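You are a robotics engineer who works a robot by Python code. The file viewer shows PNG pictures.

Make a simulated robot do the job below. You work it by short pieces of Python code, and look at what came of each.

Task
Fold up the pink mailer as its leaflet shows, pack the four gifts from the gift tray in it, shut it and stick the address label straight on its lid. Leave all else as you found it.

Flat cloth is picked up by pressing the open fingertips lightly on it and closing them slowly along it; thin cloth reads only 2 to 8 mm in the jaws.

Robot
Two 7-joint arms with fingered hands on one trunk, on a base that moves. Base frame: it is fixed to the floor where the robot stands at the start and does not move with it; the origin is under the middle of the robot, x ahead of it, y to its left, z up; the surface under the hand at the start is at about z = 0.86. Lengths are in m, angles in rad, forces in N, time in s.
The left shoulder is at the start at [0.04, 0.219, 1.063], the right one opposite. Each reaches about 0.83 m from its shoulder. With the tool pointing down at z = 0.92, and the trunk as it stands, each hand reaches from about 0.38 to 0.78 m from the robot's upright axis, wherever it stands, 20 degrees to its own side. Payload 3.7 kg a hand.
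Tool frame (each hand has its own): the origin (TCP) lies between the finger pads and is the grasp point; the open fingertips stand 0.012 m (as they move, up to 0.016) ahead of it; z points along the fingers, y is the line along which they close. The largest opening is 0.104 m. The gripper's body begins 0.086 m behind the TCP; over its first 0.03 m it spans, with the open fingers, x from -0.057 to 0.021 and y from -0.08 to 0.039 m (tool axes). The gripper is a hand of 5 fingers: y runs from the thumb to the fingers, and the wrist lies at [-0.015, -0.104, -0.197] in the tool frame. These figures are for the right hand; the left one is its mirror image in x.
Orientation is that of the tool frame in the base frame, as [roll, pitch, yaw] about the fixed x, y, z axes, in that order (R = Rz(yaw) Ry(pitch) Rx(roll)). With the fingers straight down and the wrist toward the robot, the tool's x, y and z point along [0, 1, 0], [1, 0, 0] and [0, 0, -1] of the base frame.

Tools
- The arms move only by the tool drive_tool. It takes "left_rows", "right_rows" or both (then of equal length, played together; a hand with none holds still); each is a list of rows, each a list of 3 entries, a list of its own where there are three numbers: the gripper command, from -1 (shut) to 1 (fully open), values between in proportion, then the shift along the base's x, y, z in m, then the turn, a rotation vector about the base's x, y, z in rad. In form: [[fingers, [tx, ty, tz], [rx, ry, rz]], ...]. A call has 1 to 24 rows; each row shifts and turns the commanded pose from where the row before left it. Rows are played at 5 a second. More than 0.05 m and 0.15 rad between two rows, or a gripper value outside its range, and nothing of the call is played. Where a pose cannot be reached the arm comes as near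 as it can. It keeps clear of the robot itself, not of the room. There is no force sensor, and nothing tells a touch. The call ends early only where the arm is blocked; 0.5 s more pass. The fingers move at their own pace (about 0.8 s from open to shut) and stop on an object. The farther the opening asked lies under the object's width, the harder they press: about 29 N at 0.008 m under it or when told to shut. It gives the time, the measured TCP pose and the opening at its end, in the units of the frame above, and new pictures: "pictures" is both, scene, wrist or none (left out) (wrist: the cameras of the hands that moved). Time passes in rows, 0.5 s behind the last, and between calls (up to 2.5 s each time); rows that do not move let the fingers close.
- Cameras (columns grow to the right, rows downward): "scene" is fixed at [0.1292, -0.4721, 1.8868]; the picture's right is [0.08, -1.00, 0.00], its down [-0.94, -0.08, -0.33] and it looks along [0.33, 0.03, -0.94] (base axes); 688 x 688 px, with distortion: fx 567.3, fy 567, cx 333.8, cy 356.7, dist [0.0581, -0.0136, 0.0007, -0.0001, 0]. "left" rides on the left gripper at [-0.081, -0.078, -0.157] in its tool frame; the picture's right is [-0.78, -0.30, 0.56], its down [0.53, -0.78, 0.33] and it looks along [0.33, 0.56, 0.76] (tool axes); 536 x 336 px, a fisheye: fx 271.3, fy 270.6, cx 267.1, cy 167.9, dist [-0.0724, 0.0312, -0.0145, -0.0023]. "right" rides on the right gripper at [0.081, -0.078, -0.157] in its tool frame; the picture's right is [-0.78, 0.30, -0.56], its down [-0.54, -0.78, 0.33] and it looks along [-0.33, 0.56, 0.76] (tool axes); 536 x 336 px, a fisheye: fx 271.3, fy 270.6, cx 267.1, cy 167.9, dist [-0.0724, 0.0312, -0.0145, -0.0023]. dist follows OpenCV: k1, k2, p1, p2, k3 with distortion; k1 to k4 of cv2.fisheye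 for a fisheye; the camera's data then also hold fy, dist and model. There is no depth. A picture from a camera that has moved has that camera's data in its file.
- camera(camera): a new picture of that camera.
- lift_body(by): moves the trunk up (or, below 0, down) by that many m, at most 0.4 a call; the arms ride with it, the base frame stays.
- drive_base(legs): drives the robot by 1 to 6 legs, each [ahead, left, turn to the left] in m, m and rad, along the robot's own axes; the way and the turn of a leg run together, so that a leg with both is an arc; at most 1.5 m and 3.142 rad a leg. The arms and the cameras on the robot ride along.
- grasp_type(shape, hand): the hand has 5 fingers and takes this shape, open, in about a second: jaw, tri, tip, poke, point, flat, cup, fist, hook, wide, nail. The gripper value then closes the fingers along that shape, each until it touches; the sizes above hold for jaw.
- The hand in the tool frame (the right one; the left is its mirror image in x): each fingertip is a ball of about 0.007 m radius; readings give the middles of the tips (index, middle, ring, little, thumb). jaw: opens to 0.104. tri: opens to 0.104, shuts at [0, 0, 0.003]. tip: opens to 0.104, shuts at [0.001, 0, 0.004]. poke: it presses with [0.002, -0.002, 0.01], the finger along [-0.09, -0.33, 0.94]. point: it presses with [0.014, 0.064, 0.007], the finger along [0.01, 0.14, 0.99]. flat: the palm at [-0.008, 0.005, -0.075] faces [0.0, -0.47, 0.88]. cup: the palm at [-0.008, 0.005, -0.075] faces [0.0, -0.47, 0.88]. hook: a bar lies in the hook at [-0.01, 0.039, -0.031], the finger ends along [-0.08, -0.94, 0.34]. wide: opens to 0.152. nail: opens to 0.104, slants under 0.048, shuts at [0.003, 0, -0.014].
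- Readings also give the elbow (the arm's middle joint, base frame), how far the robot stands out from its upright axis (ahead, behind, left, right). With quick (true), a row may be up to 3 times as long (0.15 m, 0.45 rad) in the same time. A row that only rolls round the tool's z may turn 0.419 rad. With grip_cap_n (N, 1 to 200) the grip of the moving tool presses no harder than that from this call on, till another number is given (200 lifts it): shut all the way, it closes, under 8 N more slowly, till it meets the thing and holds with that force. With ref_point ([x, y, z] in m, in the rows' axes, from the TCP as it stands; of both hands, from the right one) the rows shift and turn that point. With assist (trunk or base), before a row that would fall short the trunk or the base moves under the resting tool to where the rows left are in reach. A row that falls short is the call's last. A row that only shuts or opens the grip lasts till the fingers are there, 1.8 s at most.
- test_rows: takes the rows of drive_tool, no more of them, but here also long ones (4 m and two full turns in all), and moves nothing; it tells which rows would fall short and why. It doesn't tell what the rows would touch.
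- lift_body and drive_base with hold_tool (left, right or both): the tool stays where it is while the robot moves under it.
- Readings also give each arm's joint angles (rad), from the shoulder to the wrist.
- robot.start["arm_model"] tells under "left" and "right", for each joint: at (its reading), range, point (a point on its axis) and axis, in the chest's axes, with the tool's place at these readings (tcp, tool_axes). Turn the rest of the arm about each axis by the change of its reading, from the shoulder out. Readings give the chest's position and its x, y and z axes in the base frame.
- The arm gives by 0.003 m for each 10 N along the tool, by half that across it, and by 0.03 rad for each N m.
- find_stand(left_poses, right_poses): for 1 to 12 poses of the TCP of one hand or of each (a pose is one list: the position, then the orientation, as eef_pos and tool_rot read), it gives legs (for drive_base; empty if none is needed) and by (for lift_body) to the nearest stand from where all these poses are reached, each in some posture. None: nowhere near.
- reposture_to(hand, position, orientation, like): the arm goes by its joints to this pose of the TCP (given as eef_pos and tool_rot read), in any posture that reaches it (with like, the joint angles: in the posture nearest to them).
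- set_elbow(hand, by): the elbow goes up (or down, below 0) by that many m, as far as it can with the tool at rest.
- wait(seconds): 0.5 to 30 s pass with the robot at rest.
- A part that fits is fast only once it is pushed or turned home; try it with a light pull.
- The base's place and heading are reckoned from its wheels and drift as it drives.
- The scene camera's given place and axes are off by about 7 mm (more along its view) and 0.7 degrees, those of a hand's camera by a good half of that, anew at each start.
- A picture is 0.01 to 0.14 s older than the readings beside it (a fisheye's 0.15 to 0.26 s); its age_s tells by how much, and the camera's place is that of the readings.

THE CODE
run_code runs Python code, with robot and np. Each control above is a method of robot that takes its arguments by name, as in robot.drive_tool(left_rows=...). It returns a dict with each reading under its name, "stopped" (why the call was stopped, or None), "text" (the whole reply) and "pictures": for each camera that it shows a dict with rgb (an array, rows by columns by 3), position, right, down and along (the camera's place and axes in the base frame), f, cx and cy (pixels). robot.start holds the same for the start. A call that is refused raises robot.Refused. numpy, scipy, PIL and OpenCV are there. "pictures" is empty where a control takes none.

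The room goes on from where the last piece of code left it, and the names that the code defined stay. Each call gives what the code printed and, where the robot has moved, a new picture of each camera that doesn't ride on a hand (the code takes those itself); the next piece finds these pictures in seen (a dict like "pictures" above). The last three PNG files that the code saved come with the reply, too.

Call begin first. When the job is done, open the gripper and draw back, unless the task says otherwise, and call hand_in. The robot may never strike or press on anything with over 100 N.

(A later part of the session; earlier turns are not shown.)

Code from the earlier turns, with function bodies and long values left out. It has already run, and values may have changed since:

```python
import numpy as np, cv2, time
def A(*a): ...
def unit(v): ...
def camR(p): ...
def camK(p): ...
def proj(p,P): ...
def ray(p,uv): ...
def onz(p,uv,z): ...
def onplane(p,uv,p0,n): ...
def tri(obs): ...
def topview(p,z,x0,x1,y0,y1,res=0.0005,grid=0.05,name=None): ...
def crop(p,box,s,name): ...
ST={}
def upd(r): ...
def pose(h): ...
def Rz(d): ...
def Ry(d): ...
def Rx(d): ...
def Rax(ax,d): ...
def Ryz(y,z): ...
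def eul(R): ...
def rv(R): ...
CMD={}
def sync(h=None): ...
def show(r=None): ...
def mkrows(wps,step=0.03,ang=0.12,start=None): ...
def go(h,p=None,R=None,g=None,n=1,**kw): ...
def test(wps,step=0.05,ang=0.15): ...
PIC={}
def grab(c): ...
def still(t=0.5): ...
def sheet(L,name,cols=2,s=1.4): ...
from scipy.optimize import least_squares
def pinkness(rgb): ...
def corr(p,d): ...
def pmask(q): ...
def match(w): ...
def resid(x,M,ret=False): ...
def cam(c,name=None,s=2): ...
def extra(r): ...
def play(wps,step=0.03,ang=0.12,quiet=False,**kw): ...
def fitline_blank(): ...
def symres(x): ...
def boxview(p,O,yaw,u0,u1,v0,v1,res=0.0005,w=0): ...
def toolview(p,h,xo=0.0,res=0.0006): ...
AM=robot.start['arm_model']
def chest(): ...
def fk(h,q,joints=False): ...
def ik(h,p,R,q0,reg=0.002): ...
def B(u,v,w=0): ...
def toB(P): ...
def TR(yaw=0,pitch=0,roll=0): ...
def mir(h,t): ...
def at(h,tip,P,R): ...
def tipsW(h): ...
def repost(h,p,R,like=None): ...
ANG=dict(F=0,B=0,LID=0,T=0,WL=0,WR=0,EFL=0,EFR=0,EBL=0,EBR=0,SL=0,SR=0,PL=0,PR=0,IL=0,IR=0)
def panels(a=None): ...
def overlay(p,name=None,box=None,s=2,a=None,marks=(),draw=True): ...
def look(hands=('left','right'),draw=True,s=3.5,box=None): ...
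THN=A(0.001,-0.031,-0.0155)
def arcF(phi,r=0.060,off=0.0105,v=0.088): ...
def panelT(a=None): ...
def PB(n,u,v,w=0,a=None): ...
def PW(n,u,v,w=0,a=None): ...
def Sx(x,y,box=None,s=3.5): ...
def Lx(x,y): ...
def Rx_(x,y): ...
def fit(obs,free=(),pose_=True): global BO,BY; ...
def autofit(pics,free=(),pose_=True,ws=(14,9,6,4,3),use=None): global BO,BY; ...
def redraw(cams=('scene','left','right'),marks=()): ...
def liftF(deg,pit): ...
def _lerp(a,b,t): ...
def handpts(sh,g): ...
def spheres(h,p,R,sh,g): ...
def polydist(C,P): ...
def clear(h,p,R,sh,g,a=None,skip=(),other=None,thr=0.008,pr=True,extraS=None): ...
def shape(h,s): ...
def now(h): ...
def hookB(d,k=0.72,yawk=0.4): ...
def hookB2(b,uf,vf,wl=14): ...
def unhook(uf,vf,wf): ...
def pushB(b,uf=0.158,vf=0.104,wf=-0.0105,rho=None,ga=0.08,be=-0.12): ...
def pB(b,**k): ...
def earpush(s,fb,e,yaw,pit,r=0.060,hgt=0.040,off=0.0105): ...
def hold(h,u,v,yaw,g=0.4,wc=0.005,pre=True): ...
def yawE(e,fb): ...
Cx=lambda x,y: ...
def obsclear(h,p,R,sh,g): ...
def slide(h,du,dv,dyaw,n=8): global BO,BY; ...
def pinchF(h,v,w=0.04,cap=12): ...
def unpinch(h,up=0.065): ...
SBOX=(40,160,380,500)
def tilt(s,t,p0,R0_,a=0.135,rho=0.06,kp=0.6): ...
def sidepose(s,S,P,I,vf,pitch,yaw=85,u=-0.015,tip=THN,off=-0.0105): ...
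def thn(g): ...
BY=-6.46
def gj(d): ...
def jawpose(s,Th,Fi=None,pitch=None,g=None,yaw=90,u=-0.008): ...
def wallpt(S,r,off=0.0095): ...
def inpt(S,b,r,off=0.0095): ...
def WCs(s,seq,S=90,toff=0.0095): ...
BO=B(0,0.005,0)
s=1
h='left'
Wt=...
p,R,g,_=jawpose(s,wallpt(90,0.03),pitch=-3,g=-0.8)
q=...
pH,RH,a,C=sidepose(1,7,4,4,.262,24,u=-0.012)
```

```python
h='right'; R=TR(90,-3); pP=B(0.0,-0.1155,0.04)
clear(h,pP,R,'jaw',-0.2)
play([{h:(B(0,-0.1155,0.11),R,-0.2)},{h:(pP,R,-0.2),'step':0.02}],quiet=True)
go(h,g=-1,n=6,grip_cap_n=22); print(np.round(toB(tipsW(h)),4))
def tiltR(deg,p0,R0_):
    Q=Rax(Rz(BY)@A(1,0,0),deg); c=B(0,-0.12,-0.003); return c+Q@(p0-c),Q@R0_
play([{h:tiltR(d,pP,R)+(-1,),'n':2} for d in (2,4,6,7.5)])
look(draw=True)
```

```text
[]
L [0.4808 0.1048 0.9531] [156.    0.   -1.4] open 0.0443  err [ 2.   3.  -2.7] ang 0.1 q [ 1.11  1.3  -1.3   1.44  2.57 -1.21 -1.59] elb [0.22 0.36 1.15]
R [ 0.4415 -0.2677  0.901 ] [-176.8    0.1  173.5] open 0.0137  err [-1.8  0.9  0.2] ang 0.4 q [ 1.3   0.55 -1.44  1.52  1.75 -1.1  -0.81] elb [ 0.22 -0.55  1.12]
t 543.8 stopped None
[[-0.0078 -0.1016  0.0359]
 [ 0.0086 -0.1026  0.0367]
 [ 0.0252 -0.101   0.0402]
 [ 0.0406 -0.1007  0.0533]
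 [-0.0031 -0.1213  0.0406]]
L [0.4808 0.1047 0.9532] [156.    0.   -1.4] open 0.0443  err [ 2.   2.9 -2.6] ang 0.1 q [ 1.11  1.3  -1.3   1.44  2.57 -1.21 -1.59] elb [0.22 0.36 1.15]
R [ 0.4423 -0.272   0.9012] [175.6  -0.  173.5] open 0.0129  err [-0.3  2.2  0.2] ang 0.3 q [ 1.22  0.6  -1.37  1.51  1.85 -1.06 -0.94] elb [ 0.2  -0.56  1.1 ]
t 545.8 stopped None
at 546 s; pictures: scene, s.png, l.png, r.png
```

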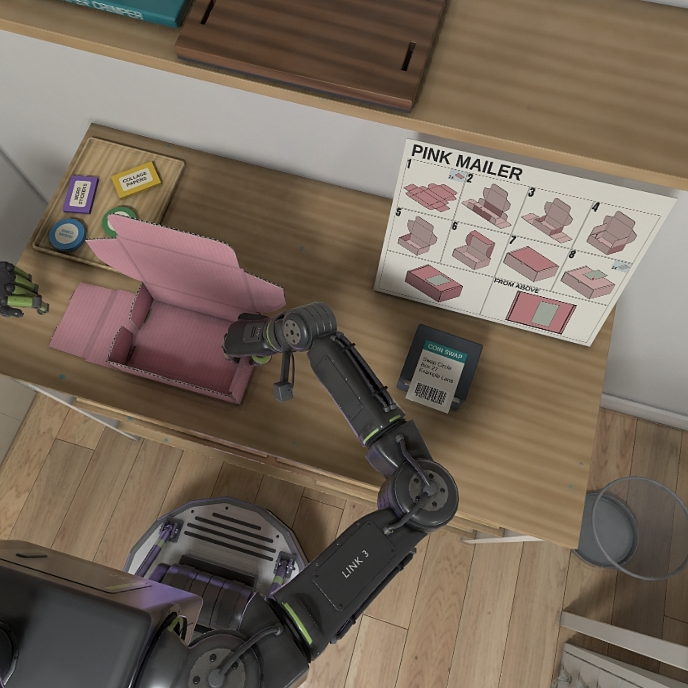

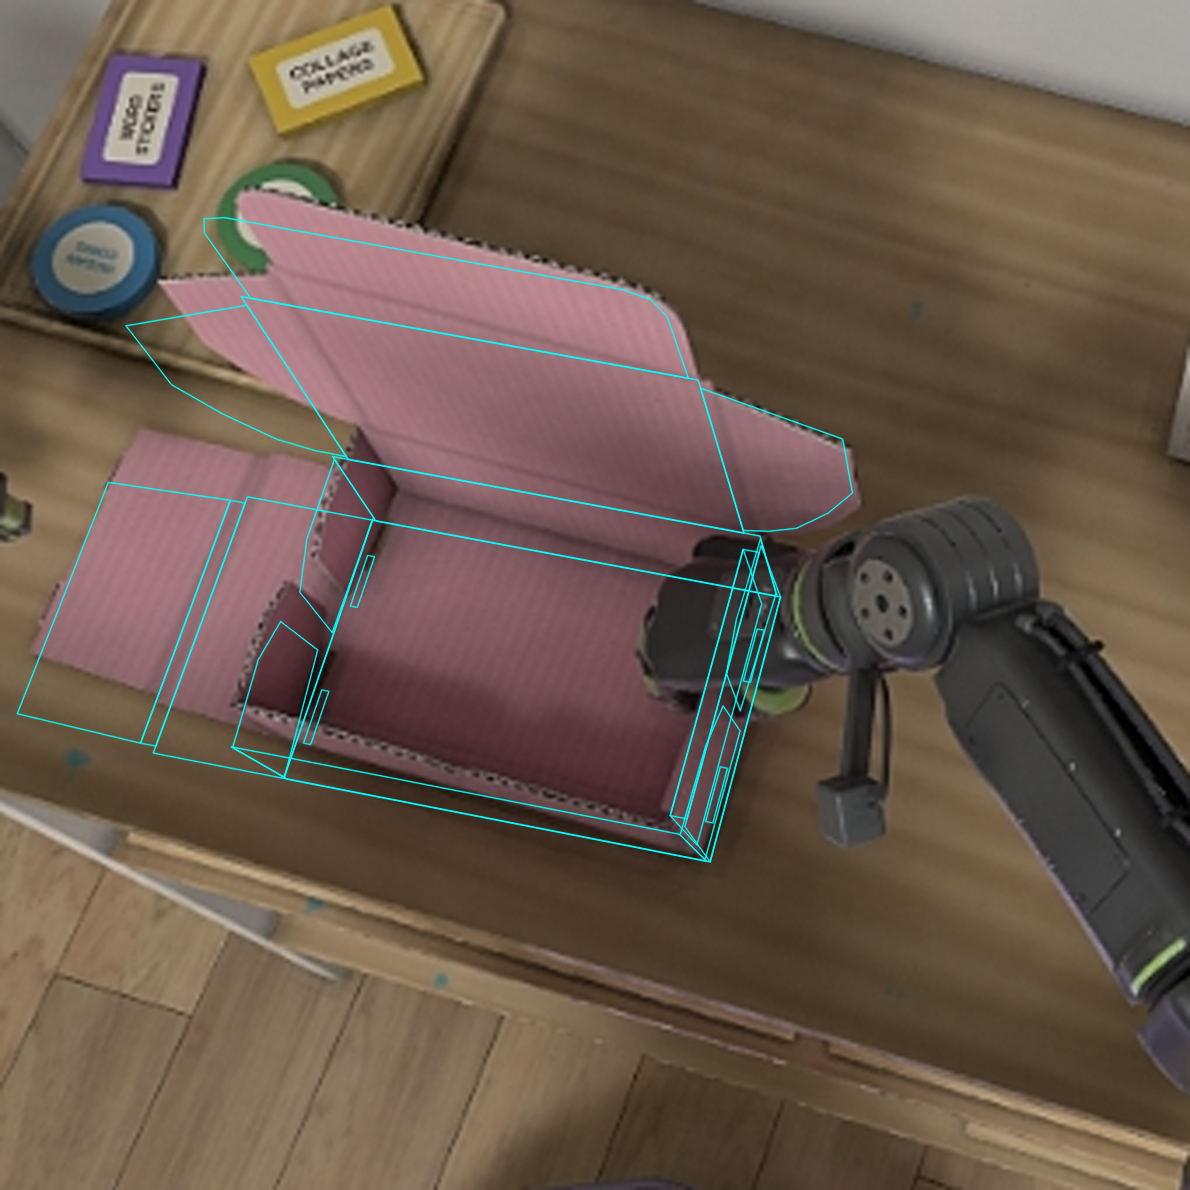

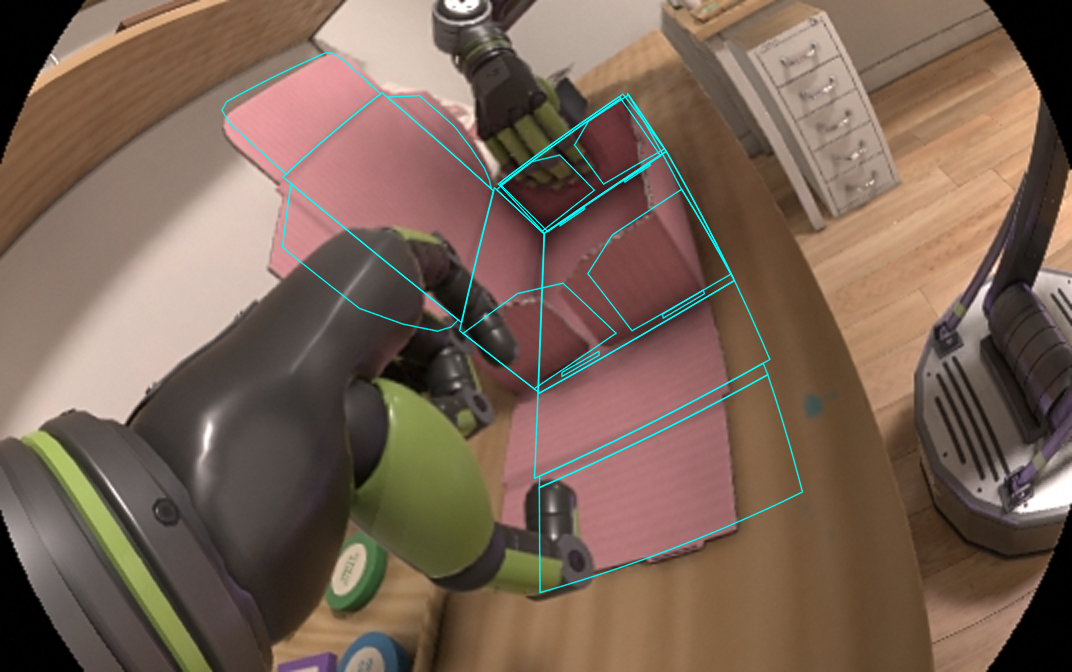

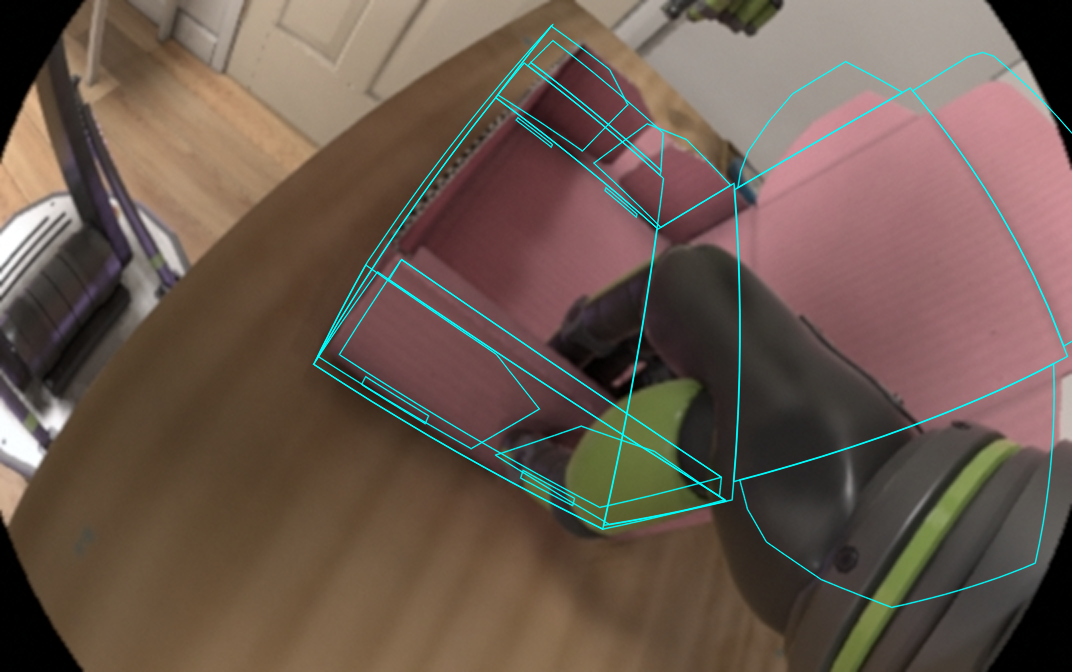

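```python
for a_,b_ in ((Sx(33,653),Lx(738,531)),(Sx(238,706),Lx(701,297)),(Sx(160,282),Lx(268,267))):
    X,e=tri([a_,b_]); print(X,np.round(toB(X),4),np.round(e,1))
print(np.round(toB(tipsW('right')),4))
autofit([PIC['scene']],[],pose_=True,ws=(20,14,9,6,4,3))
redraw(('scene','left'))
```

```text
[0.4526 0.1227 0.8601] [-0.0367  0.2741 -0.0007] [0.7 1.6]
[ 0.421  -0.005   0.8828] [-0.0531  0.1436  0.022 ] [2.6 4.3]
[ 0.5808 -0.0043  1.0539] [0.1055 0.1631 0.1931] [0.6 0.8]
[[-0.0056 -0.1053  0.037 ]
 [ 0.0103 -0.1058  0.0386]
 [ 0.0266 -0.1067  0.0418]
 [ 0.0416 -0.1076  0.0545]
 [-0.0012 -0.1238  0.04  ]]
BO [ 0.4676 -0.1539  0.8608] BY -11.75 {} n 336 med 0.24
at 546 s; pictures: s.png, l.png
```

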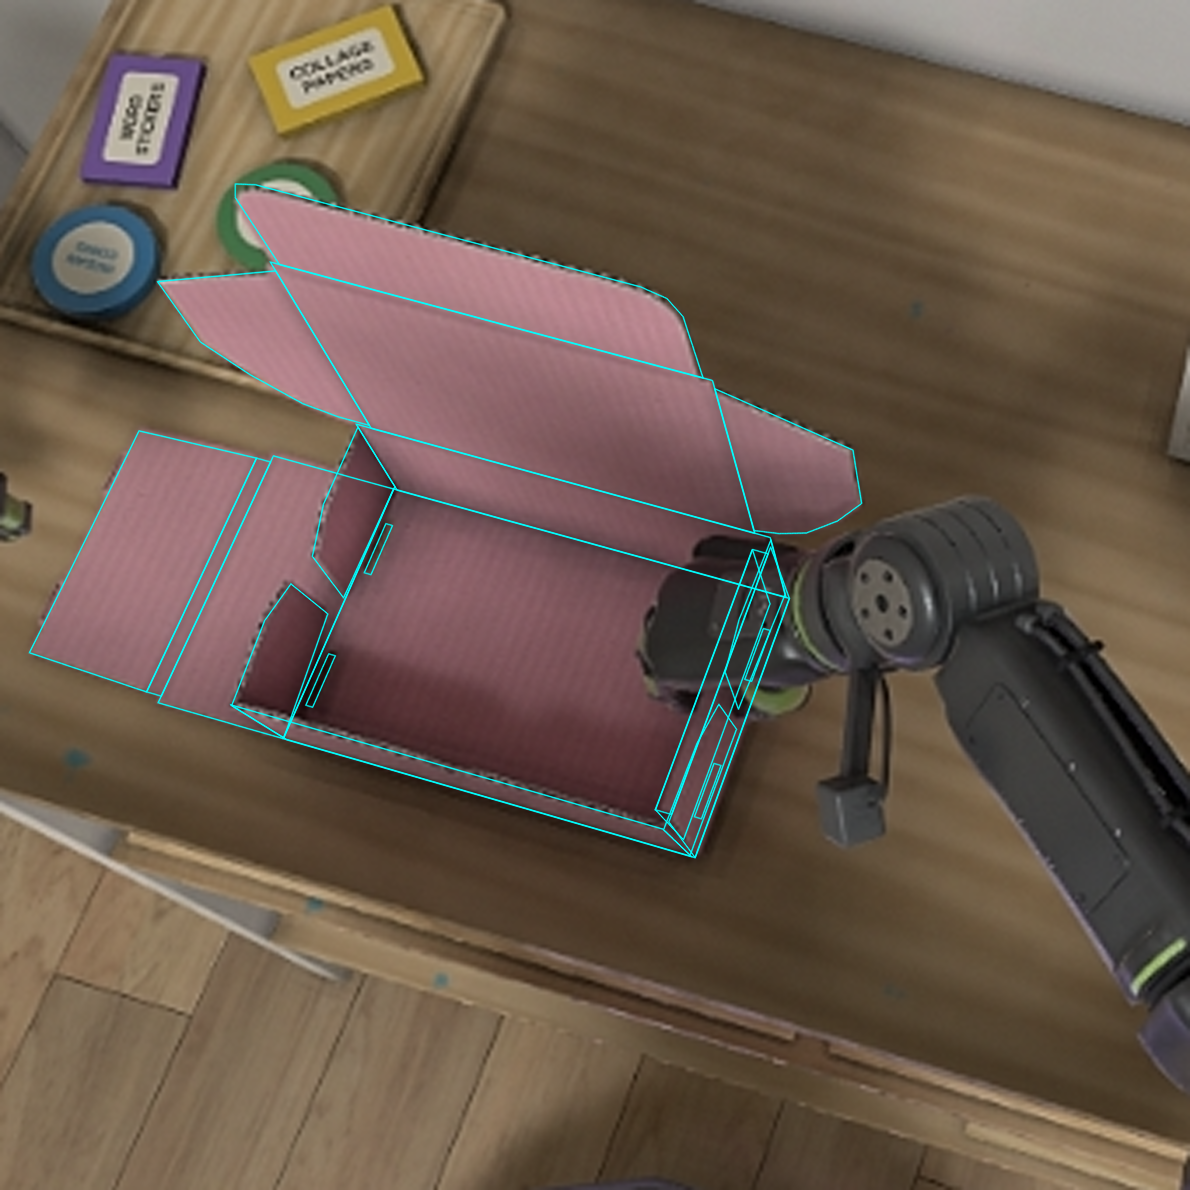

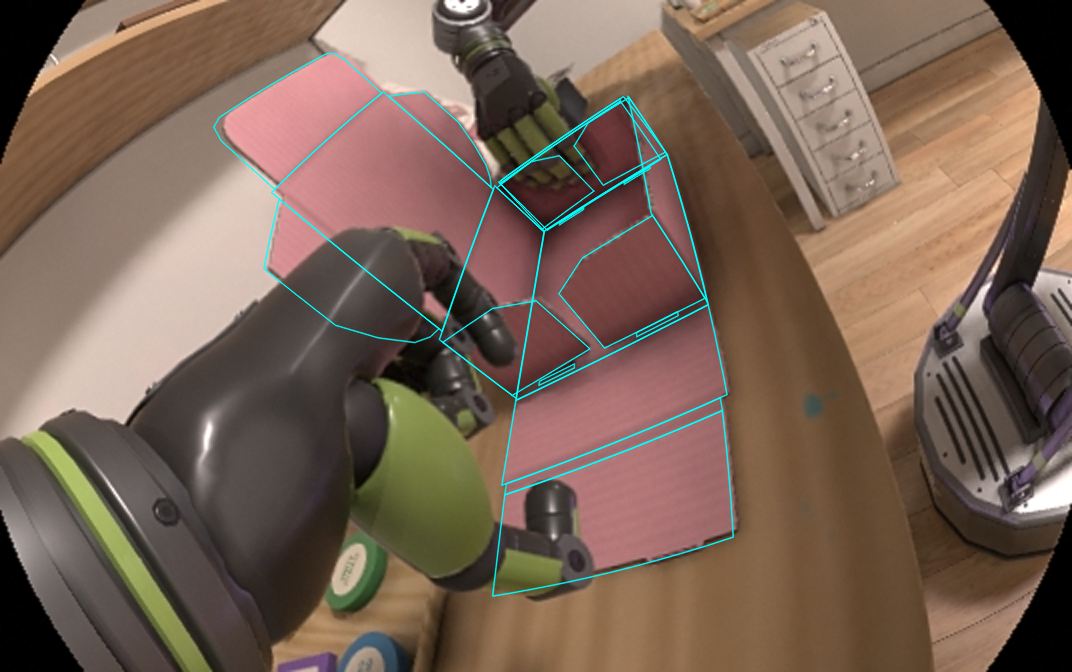

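```python
pc,Rc=CMD['right']; print(toB(pc))
ax=Rz(BY)@A(1,0,0)
def tl(d,k): return (pc+Rz(BY)@A(0,-k,0),Rax(ax,d)@Rc,-1)
play([{'right':tl(8,0.0),'n':4},{'right':tl(16,0.001),'n':4}],grip_cap_n=200)
print(np.round(toB(tipsW('right')),4))
look(('left',),draw=True)
```

```text
[-0.     -0.1228  0.0402]
L [0.4809 0.1047 0.953 ] [156.    0.   -1.4] open 0.0443  err [ 2.1  2.9 -2.8] ang 0.1 q [ 1.11  1.3  -1.3   1.44  2.57 -1.21 -1.6 ] elb [0.22 0.36 1.15]
R [ 0.4426 -0.2734  0.9016] [159.7   1.5 173.3] open 0.01  err [0.2 1.8 0.6] ang 0.3 q [ 1.05  0.67 -1.23  1.47  2.08 -1.   -1.23] elb [ 0.17 -0.57  1.07]
t 547.8 stopped None
[[-0.0067 -0.1072  0.0418]
 [ 0.0084 -0.1087  0.0422]
 [ 0.0262 -0.1095  0.0454]
 [ 0.0408 -0.1114  0.0574]
 [-0.0032 -0.1253  0.04  ]]
at 548 s; pictures: scene, s.png, l.png
```

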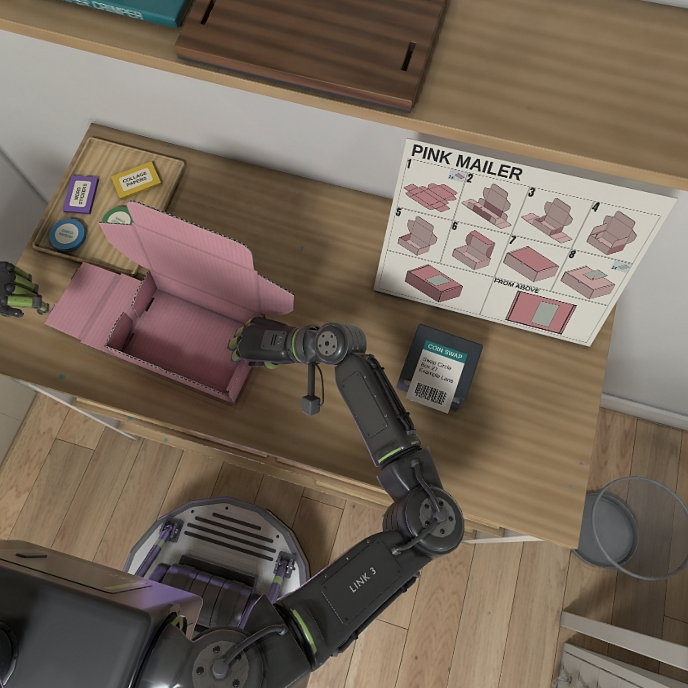

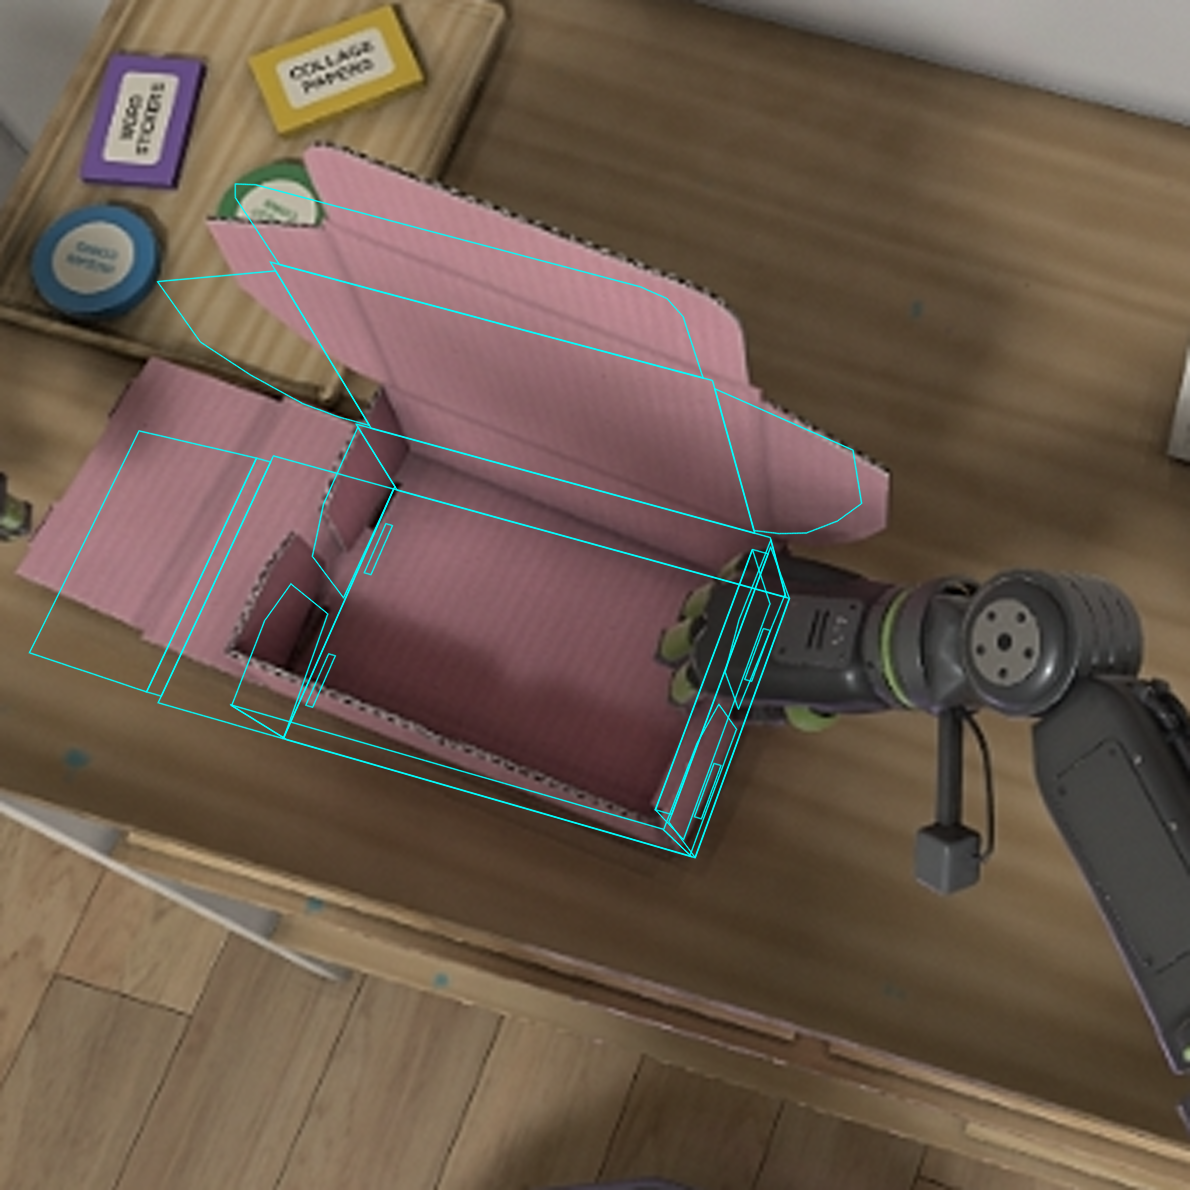

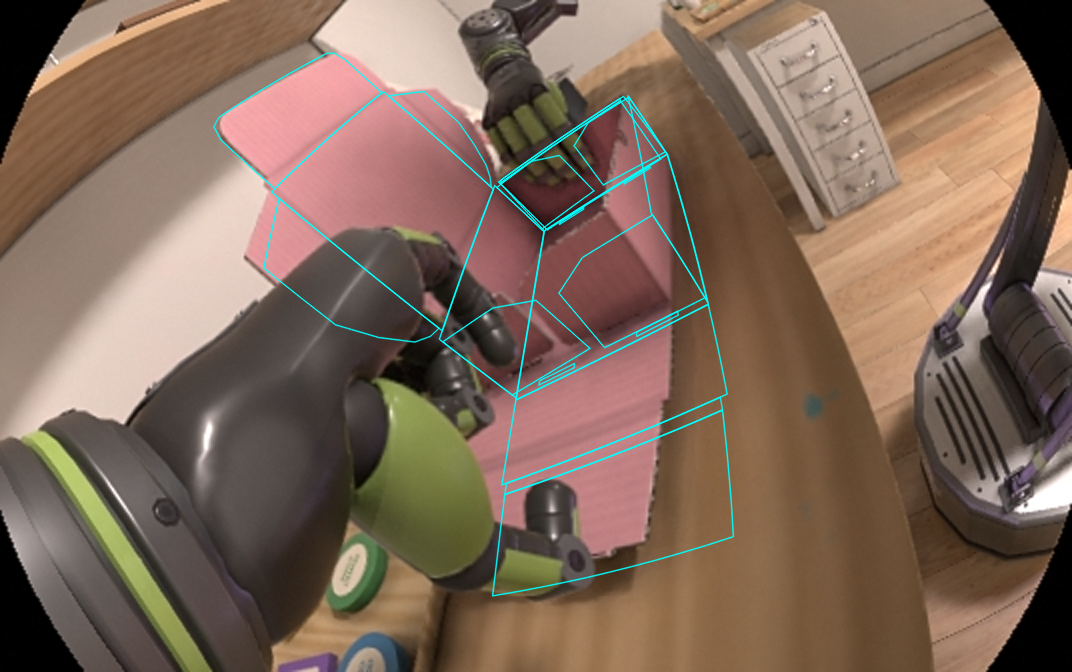

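```python
for a_,b_ in ((Sx(19,572),Lx(646,543)),(Sx(228,654),Lx(607,209)),(Sx(208,219),Lx(246,258))):
    X,e=tri([a_,b_]); print(X,np.round(toB(X),4),np.round(e,1))
print(onz(PIC['scene'],Sx(152,358)[1],0.885), onz(PIC['scene'],Sx(325,400)[1],0.87),onz(PIC['scene'],Sx(0,315)[1],0.87))
pc,Rc=CMD['right']
go('right',pc,Rz(8)@Rc,n=8)
look(('left',),draw=False)
```

```text
[0.4861 0.1239 0.8889] [-0.0385  0.2757  0.0281] [2.  4.7]
[ 0.4313 -0.0251  0.9488] [-0.0618  0.1187  0.088 ] [1.  1.7]
[ 0.6062 -0.0288  1.0685] [0.1102 0.1507 0.2077] [1.7 2. ]
[[0.6252 0.0854 0.885 ]] [[ 0.6144 -0.0092  0.87  ]] [[0.6526 0.1858 0.87  ]]
L [0.4809 0.1048 0.9531] [156.    0.   -1.4] open 0.0443  err [ 2.1  3.  -2.7] ang 0.1 q [ 1.11  1.3  -1.3   1.44  2.57 -1.21 -1.6 ] elb [0.22 0.36 1.15]
R [ 0.4416 -0.2741  0.902 ] [ 159.7    1.3 -178.9] open 0.0104  err [-0.8  1.1  1. ] ang 0.2 q [ 1.07  0.6  -1.21  1.35  2.12 -1.16 -1.36] elb [ 0.18 -0.56  1.07]
t 549.7 stopped None
at 550 s; pictures: scene, s.png, l.png
```

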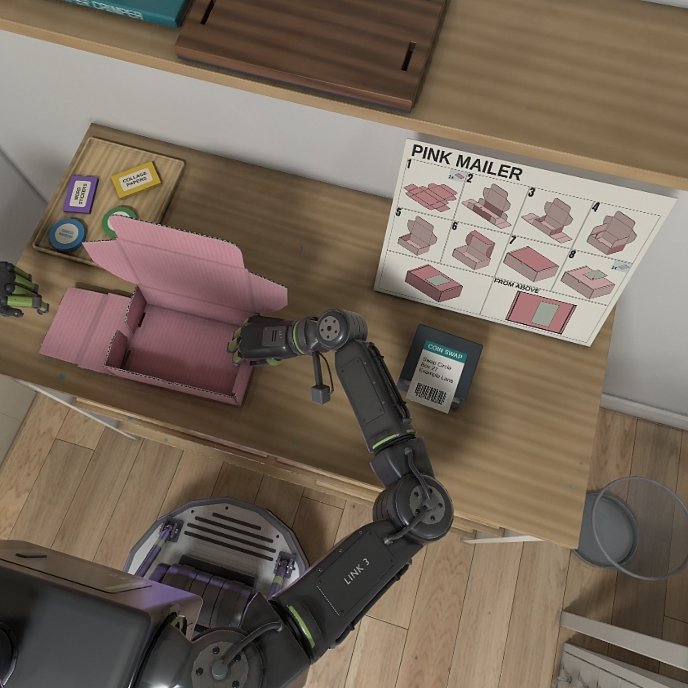

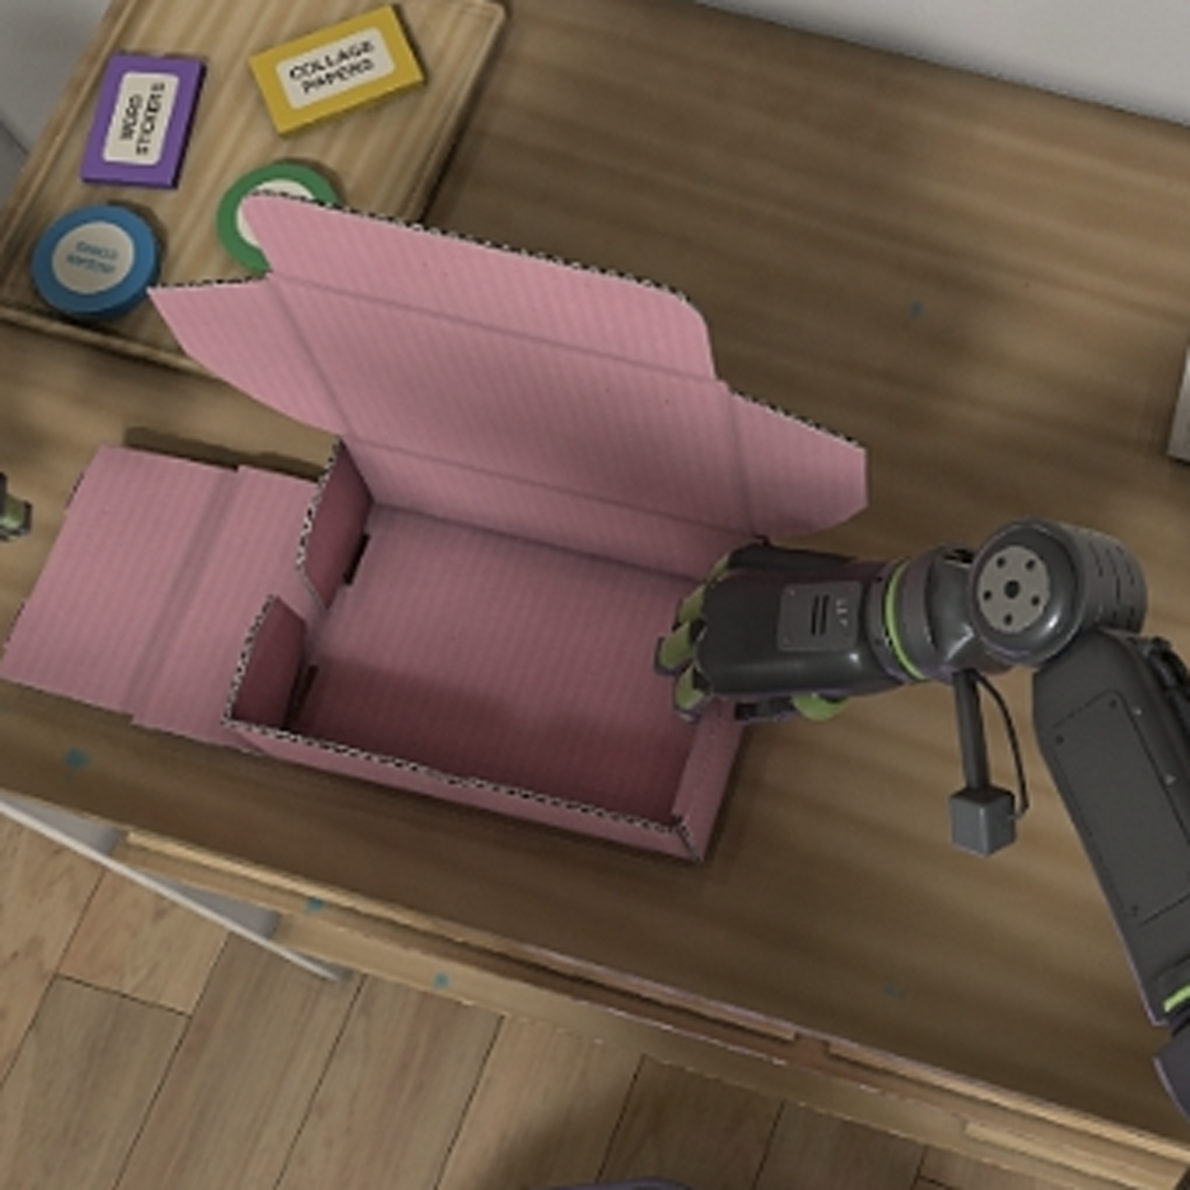

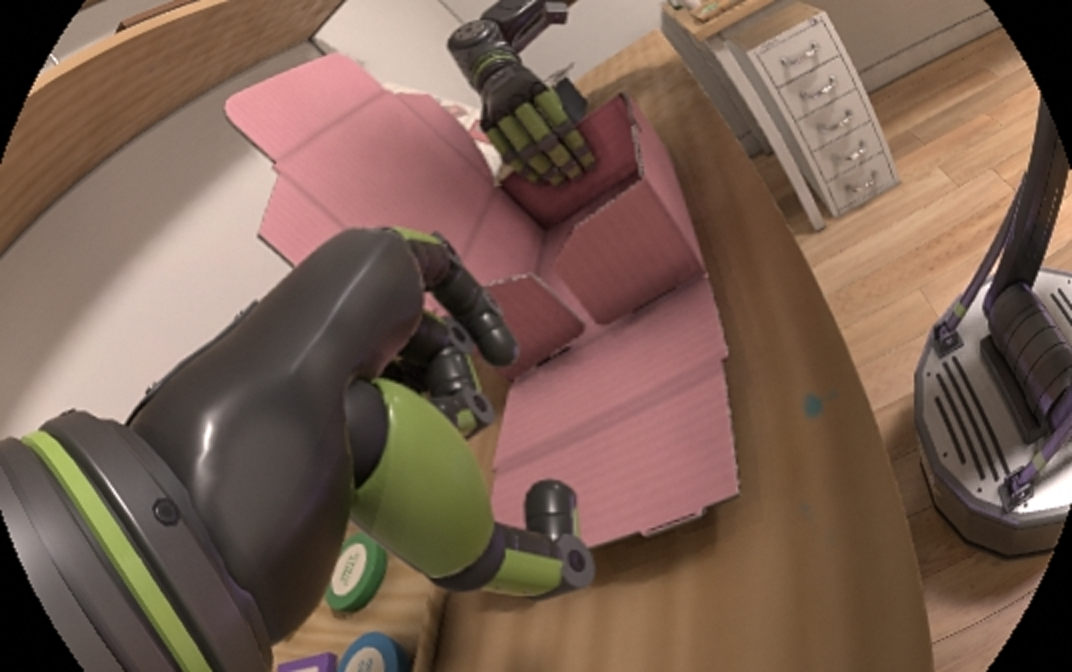

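```python
SBOX=(20,160,360,500)
overlay(PIC['scene'],'s.png',SBOX,3.5,draw=False)
OB=(40,160,380,500)
obs=[(Sx(101,446,OB),'IL',(.070,.270)),(Sx(132,722,OB),'SL',(-.077,.191)),(Sx(239,466,OB),'SL',(.077,.191)),(Lx(738,492),'IL',(-.070,.270)),(Lx(728,356),'SL',(-.077,.191)),(Sx(703,860,OB),'floor',(-.077,-.118)),(Lx(706,272),'floor',(-.077,.118)),(Lx(258,234),'WL',(.271,.172)),(Sx(149,289,OB),'WL',(.271,.172)),(Sx(864,450,OB),'WR',(.271,-.172))]
def fit6(obs,free=(),x0=None):
    def mk(x): return A(*x[:3]),Rz(x[3])@Rx(x[4])@Ry(x[5])
    def f(x):
        T=panelT(dict(zip(free,x[6:]))); O,Rb=mk(x); r=[]
        for (p,uv),n,c in obs:
            d=ray(p,uv)[0]; e=O+Rb@(T[n][:3,:3]@A(*c,0)+T[n][:3,3])-p['position']; r+=list((e-d*(e@d))*1000)
        return np.r_[r,(x[6:]-[ANG[k] for k in free])*0.2]
    s_=least_squares(f,np.r_[BO,BY,0,0,[ANG[k] for k in free]],loss='soft_l1',x_scale=np.r_[.01,.01,.01,1,1,1,[3]*len(free)])
    print(np.round(s_.x,4),np.round(np.linalg.norm(s_.fun[:3*len(obs)].reshape(-1,3),axis=1),1))
    O,Rb=mk(s_.x); a=dict(zip(free,s_.x[6:]))
    return lambda n,u,v,w=0:O+Rb@PB(n,u,v,w,a),s_.x
Wp,x=fit6(obs,['SL'])
for u in(-.07,-.012,.07): print(u,Wp('IL',u,.27))
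```

```text
[ 0.4604 -0.1525  0.8686 -9.1299  3.0743  1.3774  1.1168] [2.7 1.9 2.6 5.7 5.  2.4 3.9 0.6 1.1 2.7]
-0.07 [0.4341 0.1245 0.8878]
-0.012 [0.4913 0.1154 0.8864]
0.07 [0.5723 0.1025 0.8844]
at 550 s; pictures: s.png
```

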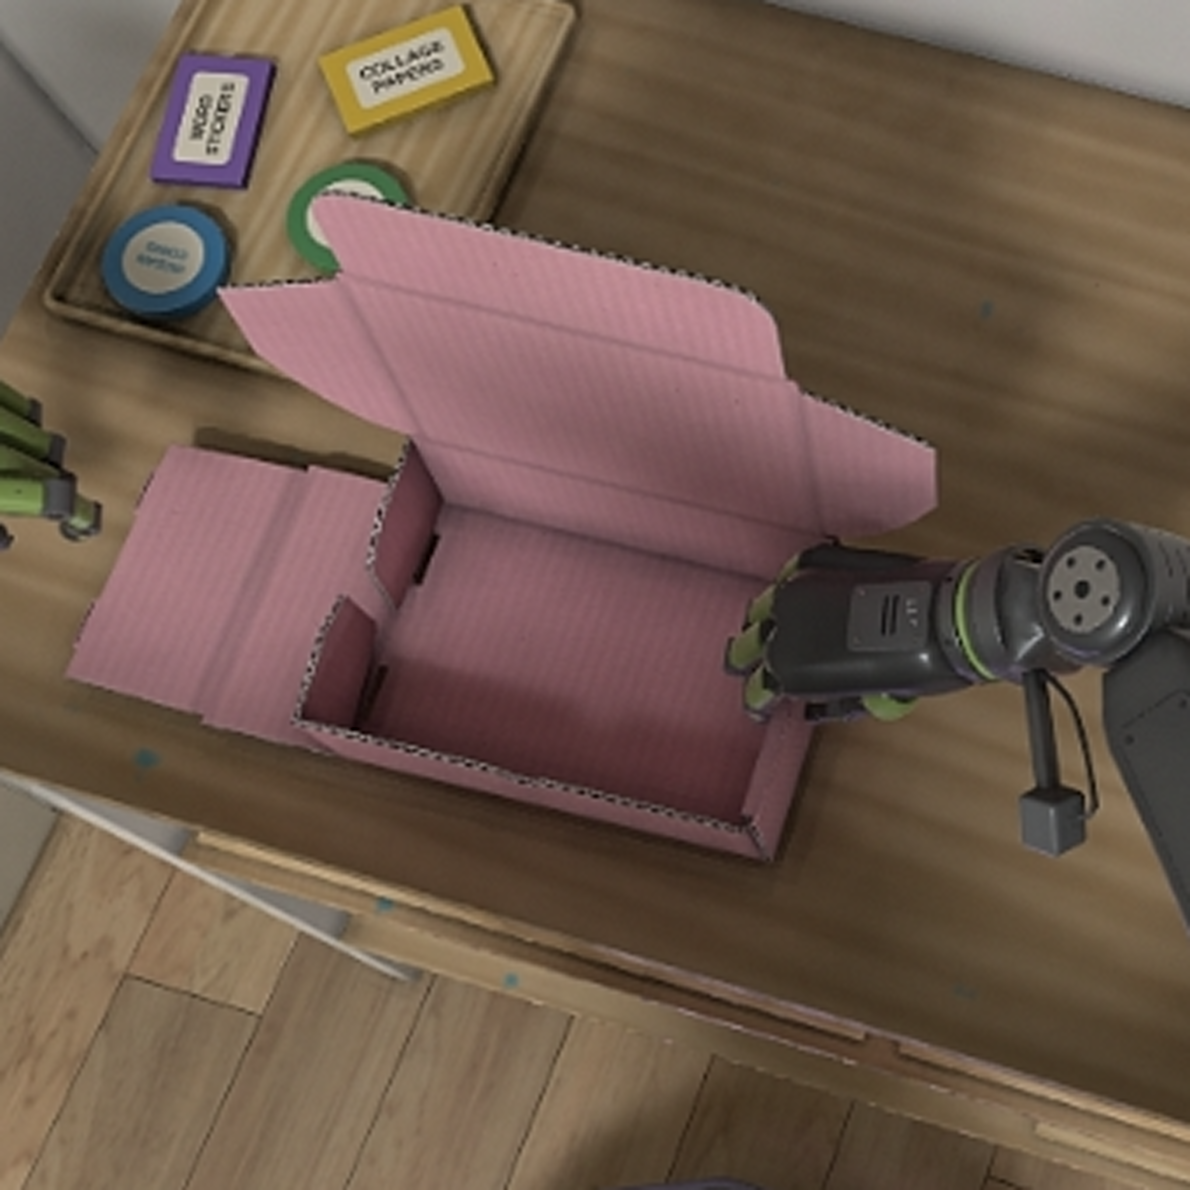

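```python
BO=A(0.4604,-0.1525,0.8608); BY=-9.1
pc,Rc=CMD['right']; ax=Rz(BY)@A(1,0,0)
go('right',pc+Rz(BY)@A(0,-0.001,0),Rax(ax,2.5)@Rc,n=4,quiet=True)
RH=TR(-87,24)
def thumbat(u,v,w): return at('left',THN,B(u,v,w),RH)
play([{'left':(thumbat(-0.008,0.295,0.085),RH,-0.12)},{'left':(thumbat(-0.008,0.295,0.03),RH,-0.12),'step':0.015}])
print(np.round(toB(tipsW('left')),4))
look(('left',),draw=False)
```

```text
L [0.4988 0.1055 0.8877] [155.7   0.3  -6.4] open 0.0443  err [ 2.3 -0.  -1.5] ang 0.5 q [ 1.01  1.12 -1.29  1.17  2.55 -1.32 -1.78] elb [0.26 0.32 1.12]
R [ 0.4415 -0.2741  0.9021] [ 157.4    1.7 -178.9] open 0.0102  err [-0.7  2.   1.1] ang 0.4 q [ 1.05  0.61 -1.19  1.34  2.15 -1.16 -1.4 ] elb [ 0.18 -0.56  1.06]
t 552.4 stopped None
[[-0.0028  0.2392  0.052 ]
 [ 0.0052  0.2843  0.0693]
 [ 0.0215  0.2902  0.0744]
 [ 0.0311  0.2953  0.0804]
 [-0.0052  0.2941  0.0282]]
at 552 s; pictures: scene, s.png, l.png
```

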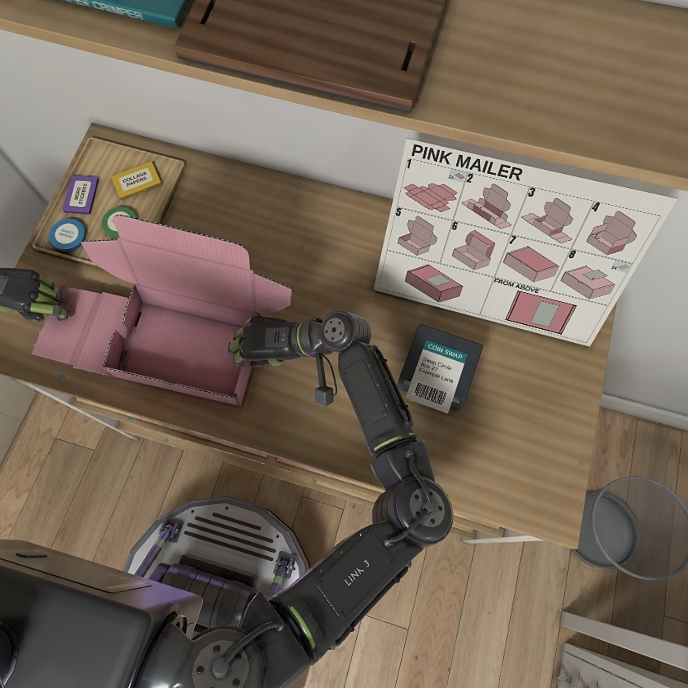

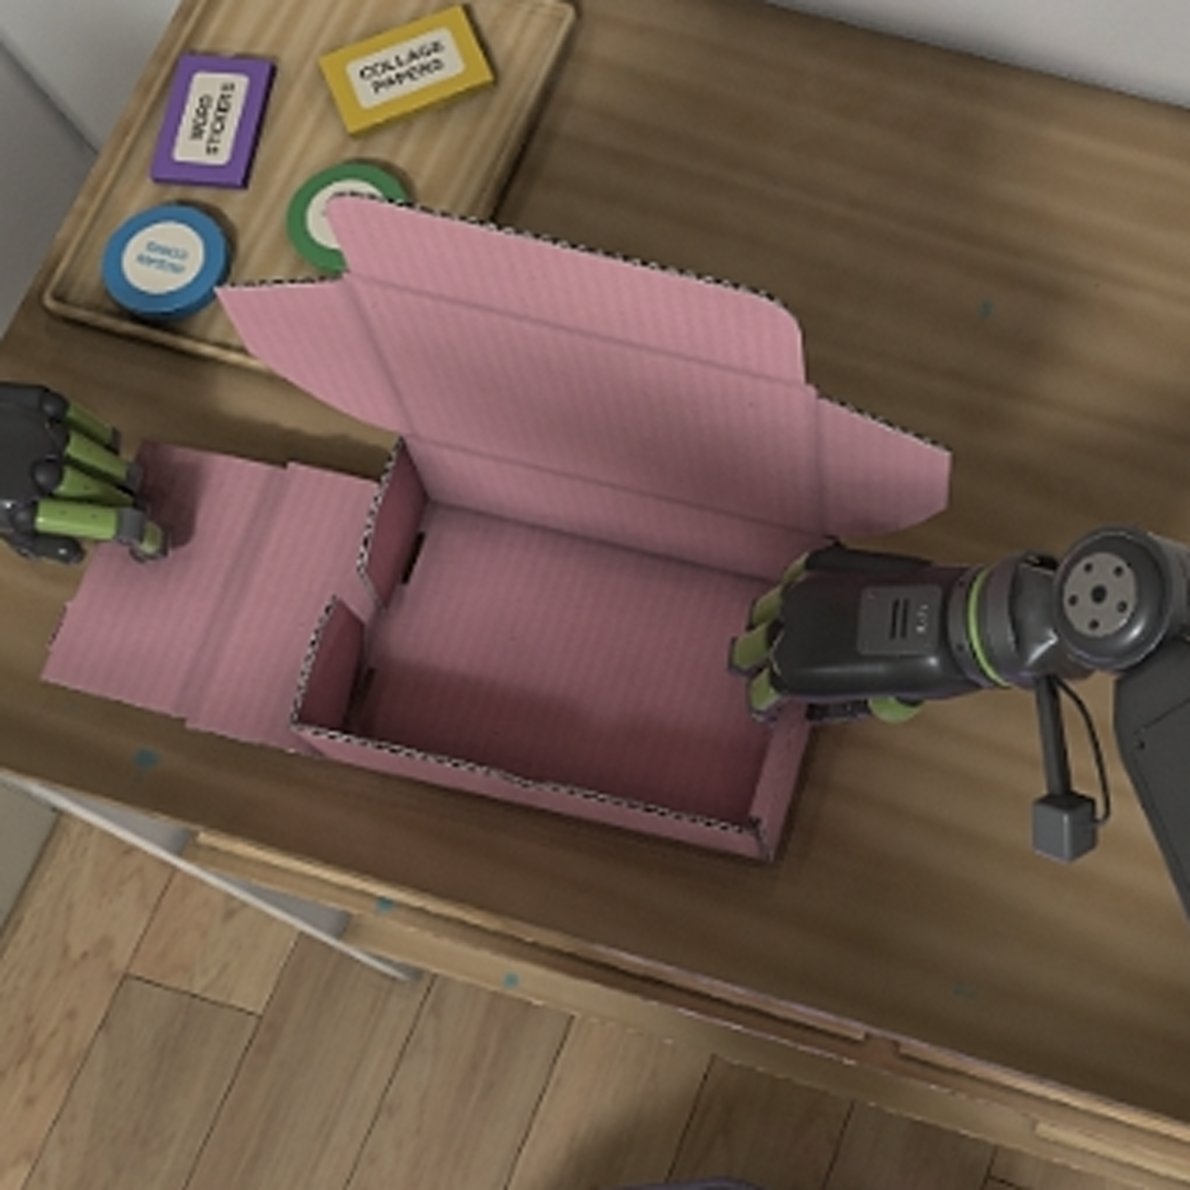

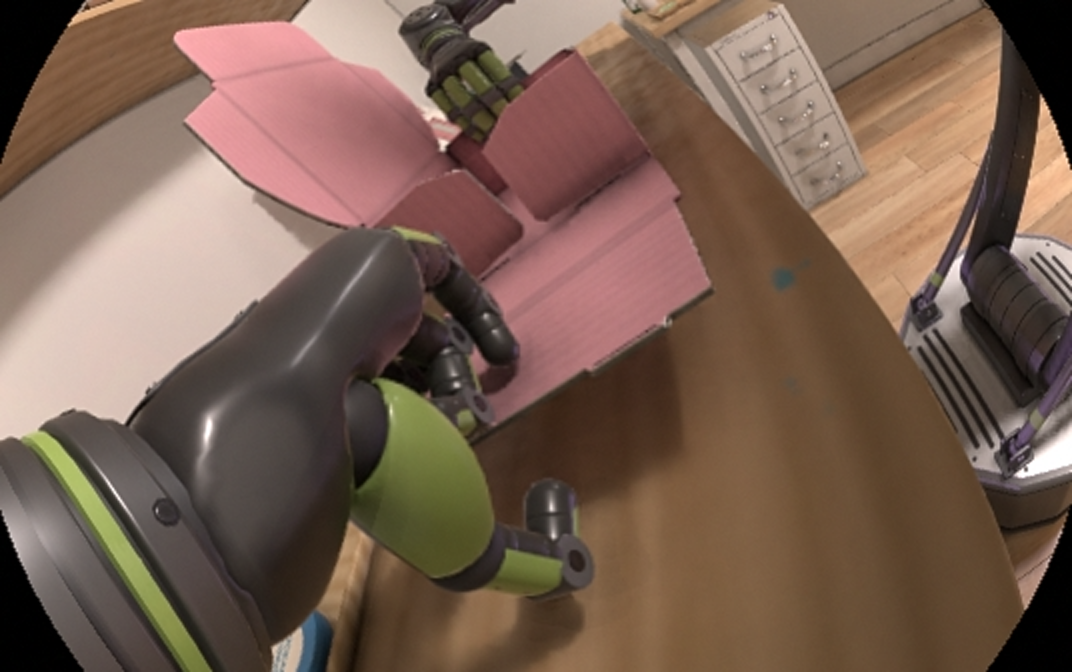

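```python
for a_,b_ in ((Sx(42,679),Lx(712,288)),(Sx(186,726),Lx(680,194)),(Sx(66,603),Lx(592,372))):
    X,e=tri([a_,b_]); print(X,np.round(toB(X),4),np.round(e,1))
```

```text
[0.4245 0.1241 0.9052] [-0.0792  0.2675  0.0444] [0.7 2.3]
[0.4072 0.0486 0.897 ] [-0.0844  0.1902  0.0362] [0.7 1.4]
[0.4669 0.1226 0.9059] [-0.0371  0.2726  0.0451] [0.6 2. ]
at 552 s; pictures: none, as the robot has not moved
```

```python
play([{'left':(thumbat(-0.019,0.28,0.028),RH,-0.12)},{'left':(thumbat(-0.019,0.2585,0.028),RH,-0.12)}],step=0.006,quiet=True)
print(np.round(toB(tipsW('left')),4))
overlay(cam('left'),'l0.png',draw=False)
pc,Rc=CMD['right']
go('right',pc+Rz(BY)@A(0,0.002,0),Rax(ax,-9)@Rc,n=6,quiet=True)
pc,Rc=CMD['right']
go('right',g=-0.2,n=5,quiet=True)
ANG.update(SL=12,PL=4,IL=4)
look(('left',))
```

```text
[[-0.0153  0.2033  0.0506]
 [-0.0073  0.2484  0.068 ]
 [ 0.009   0.2543  0.0731]
 [ 0.0186  0.2594  0.079 ]
 [-0.0177  0.2583  0.0269]]
at 558 s; pictures: scene, l0.png, s.png, l.png
```

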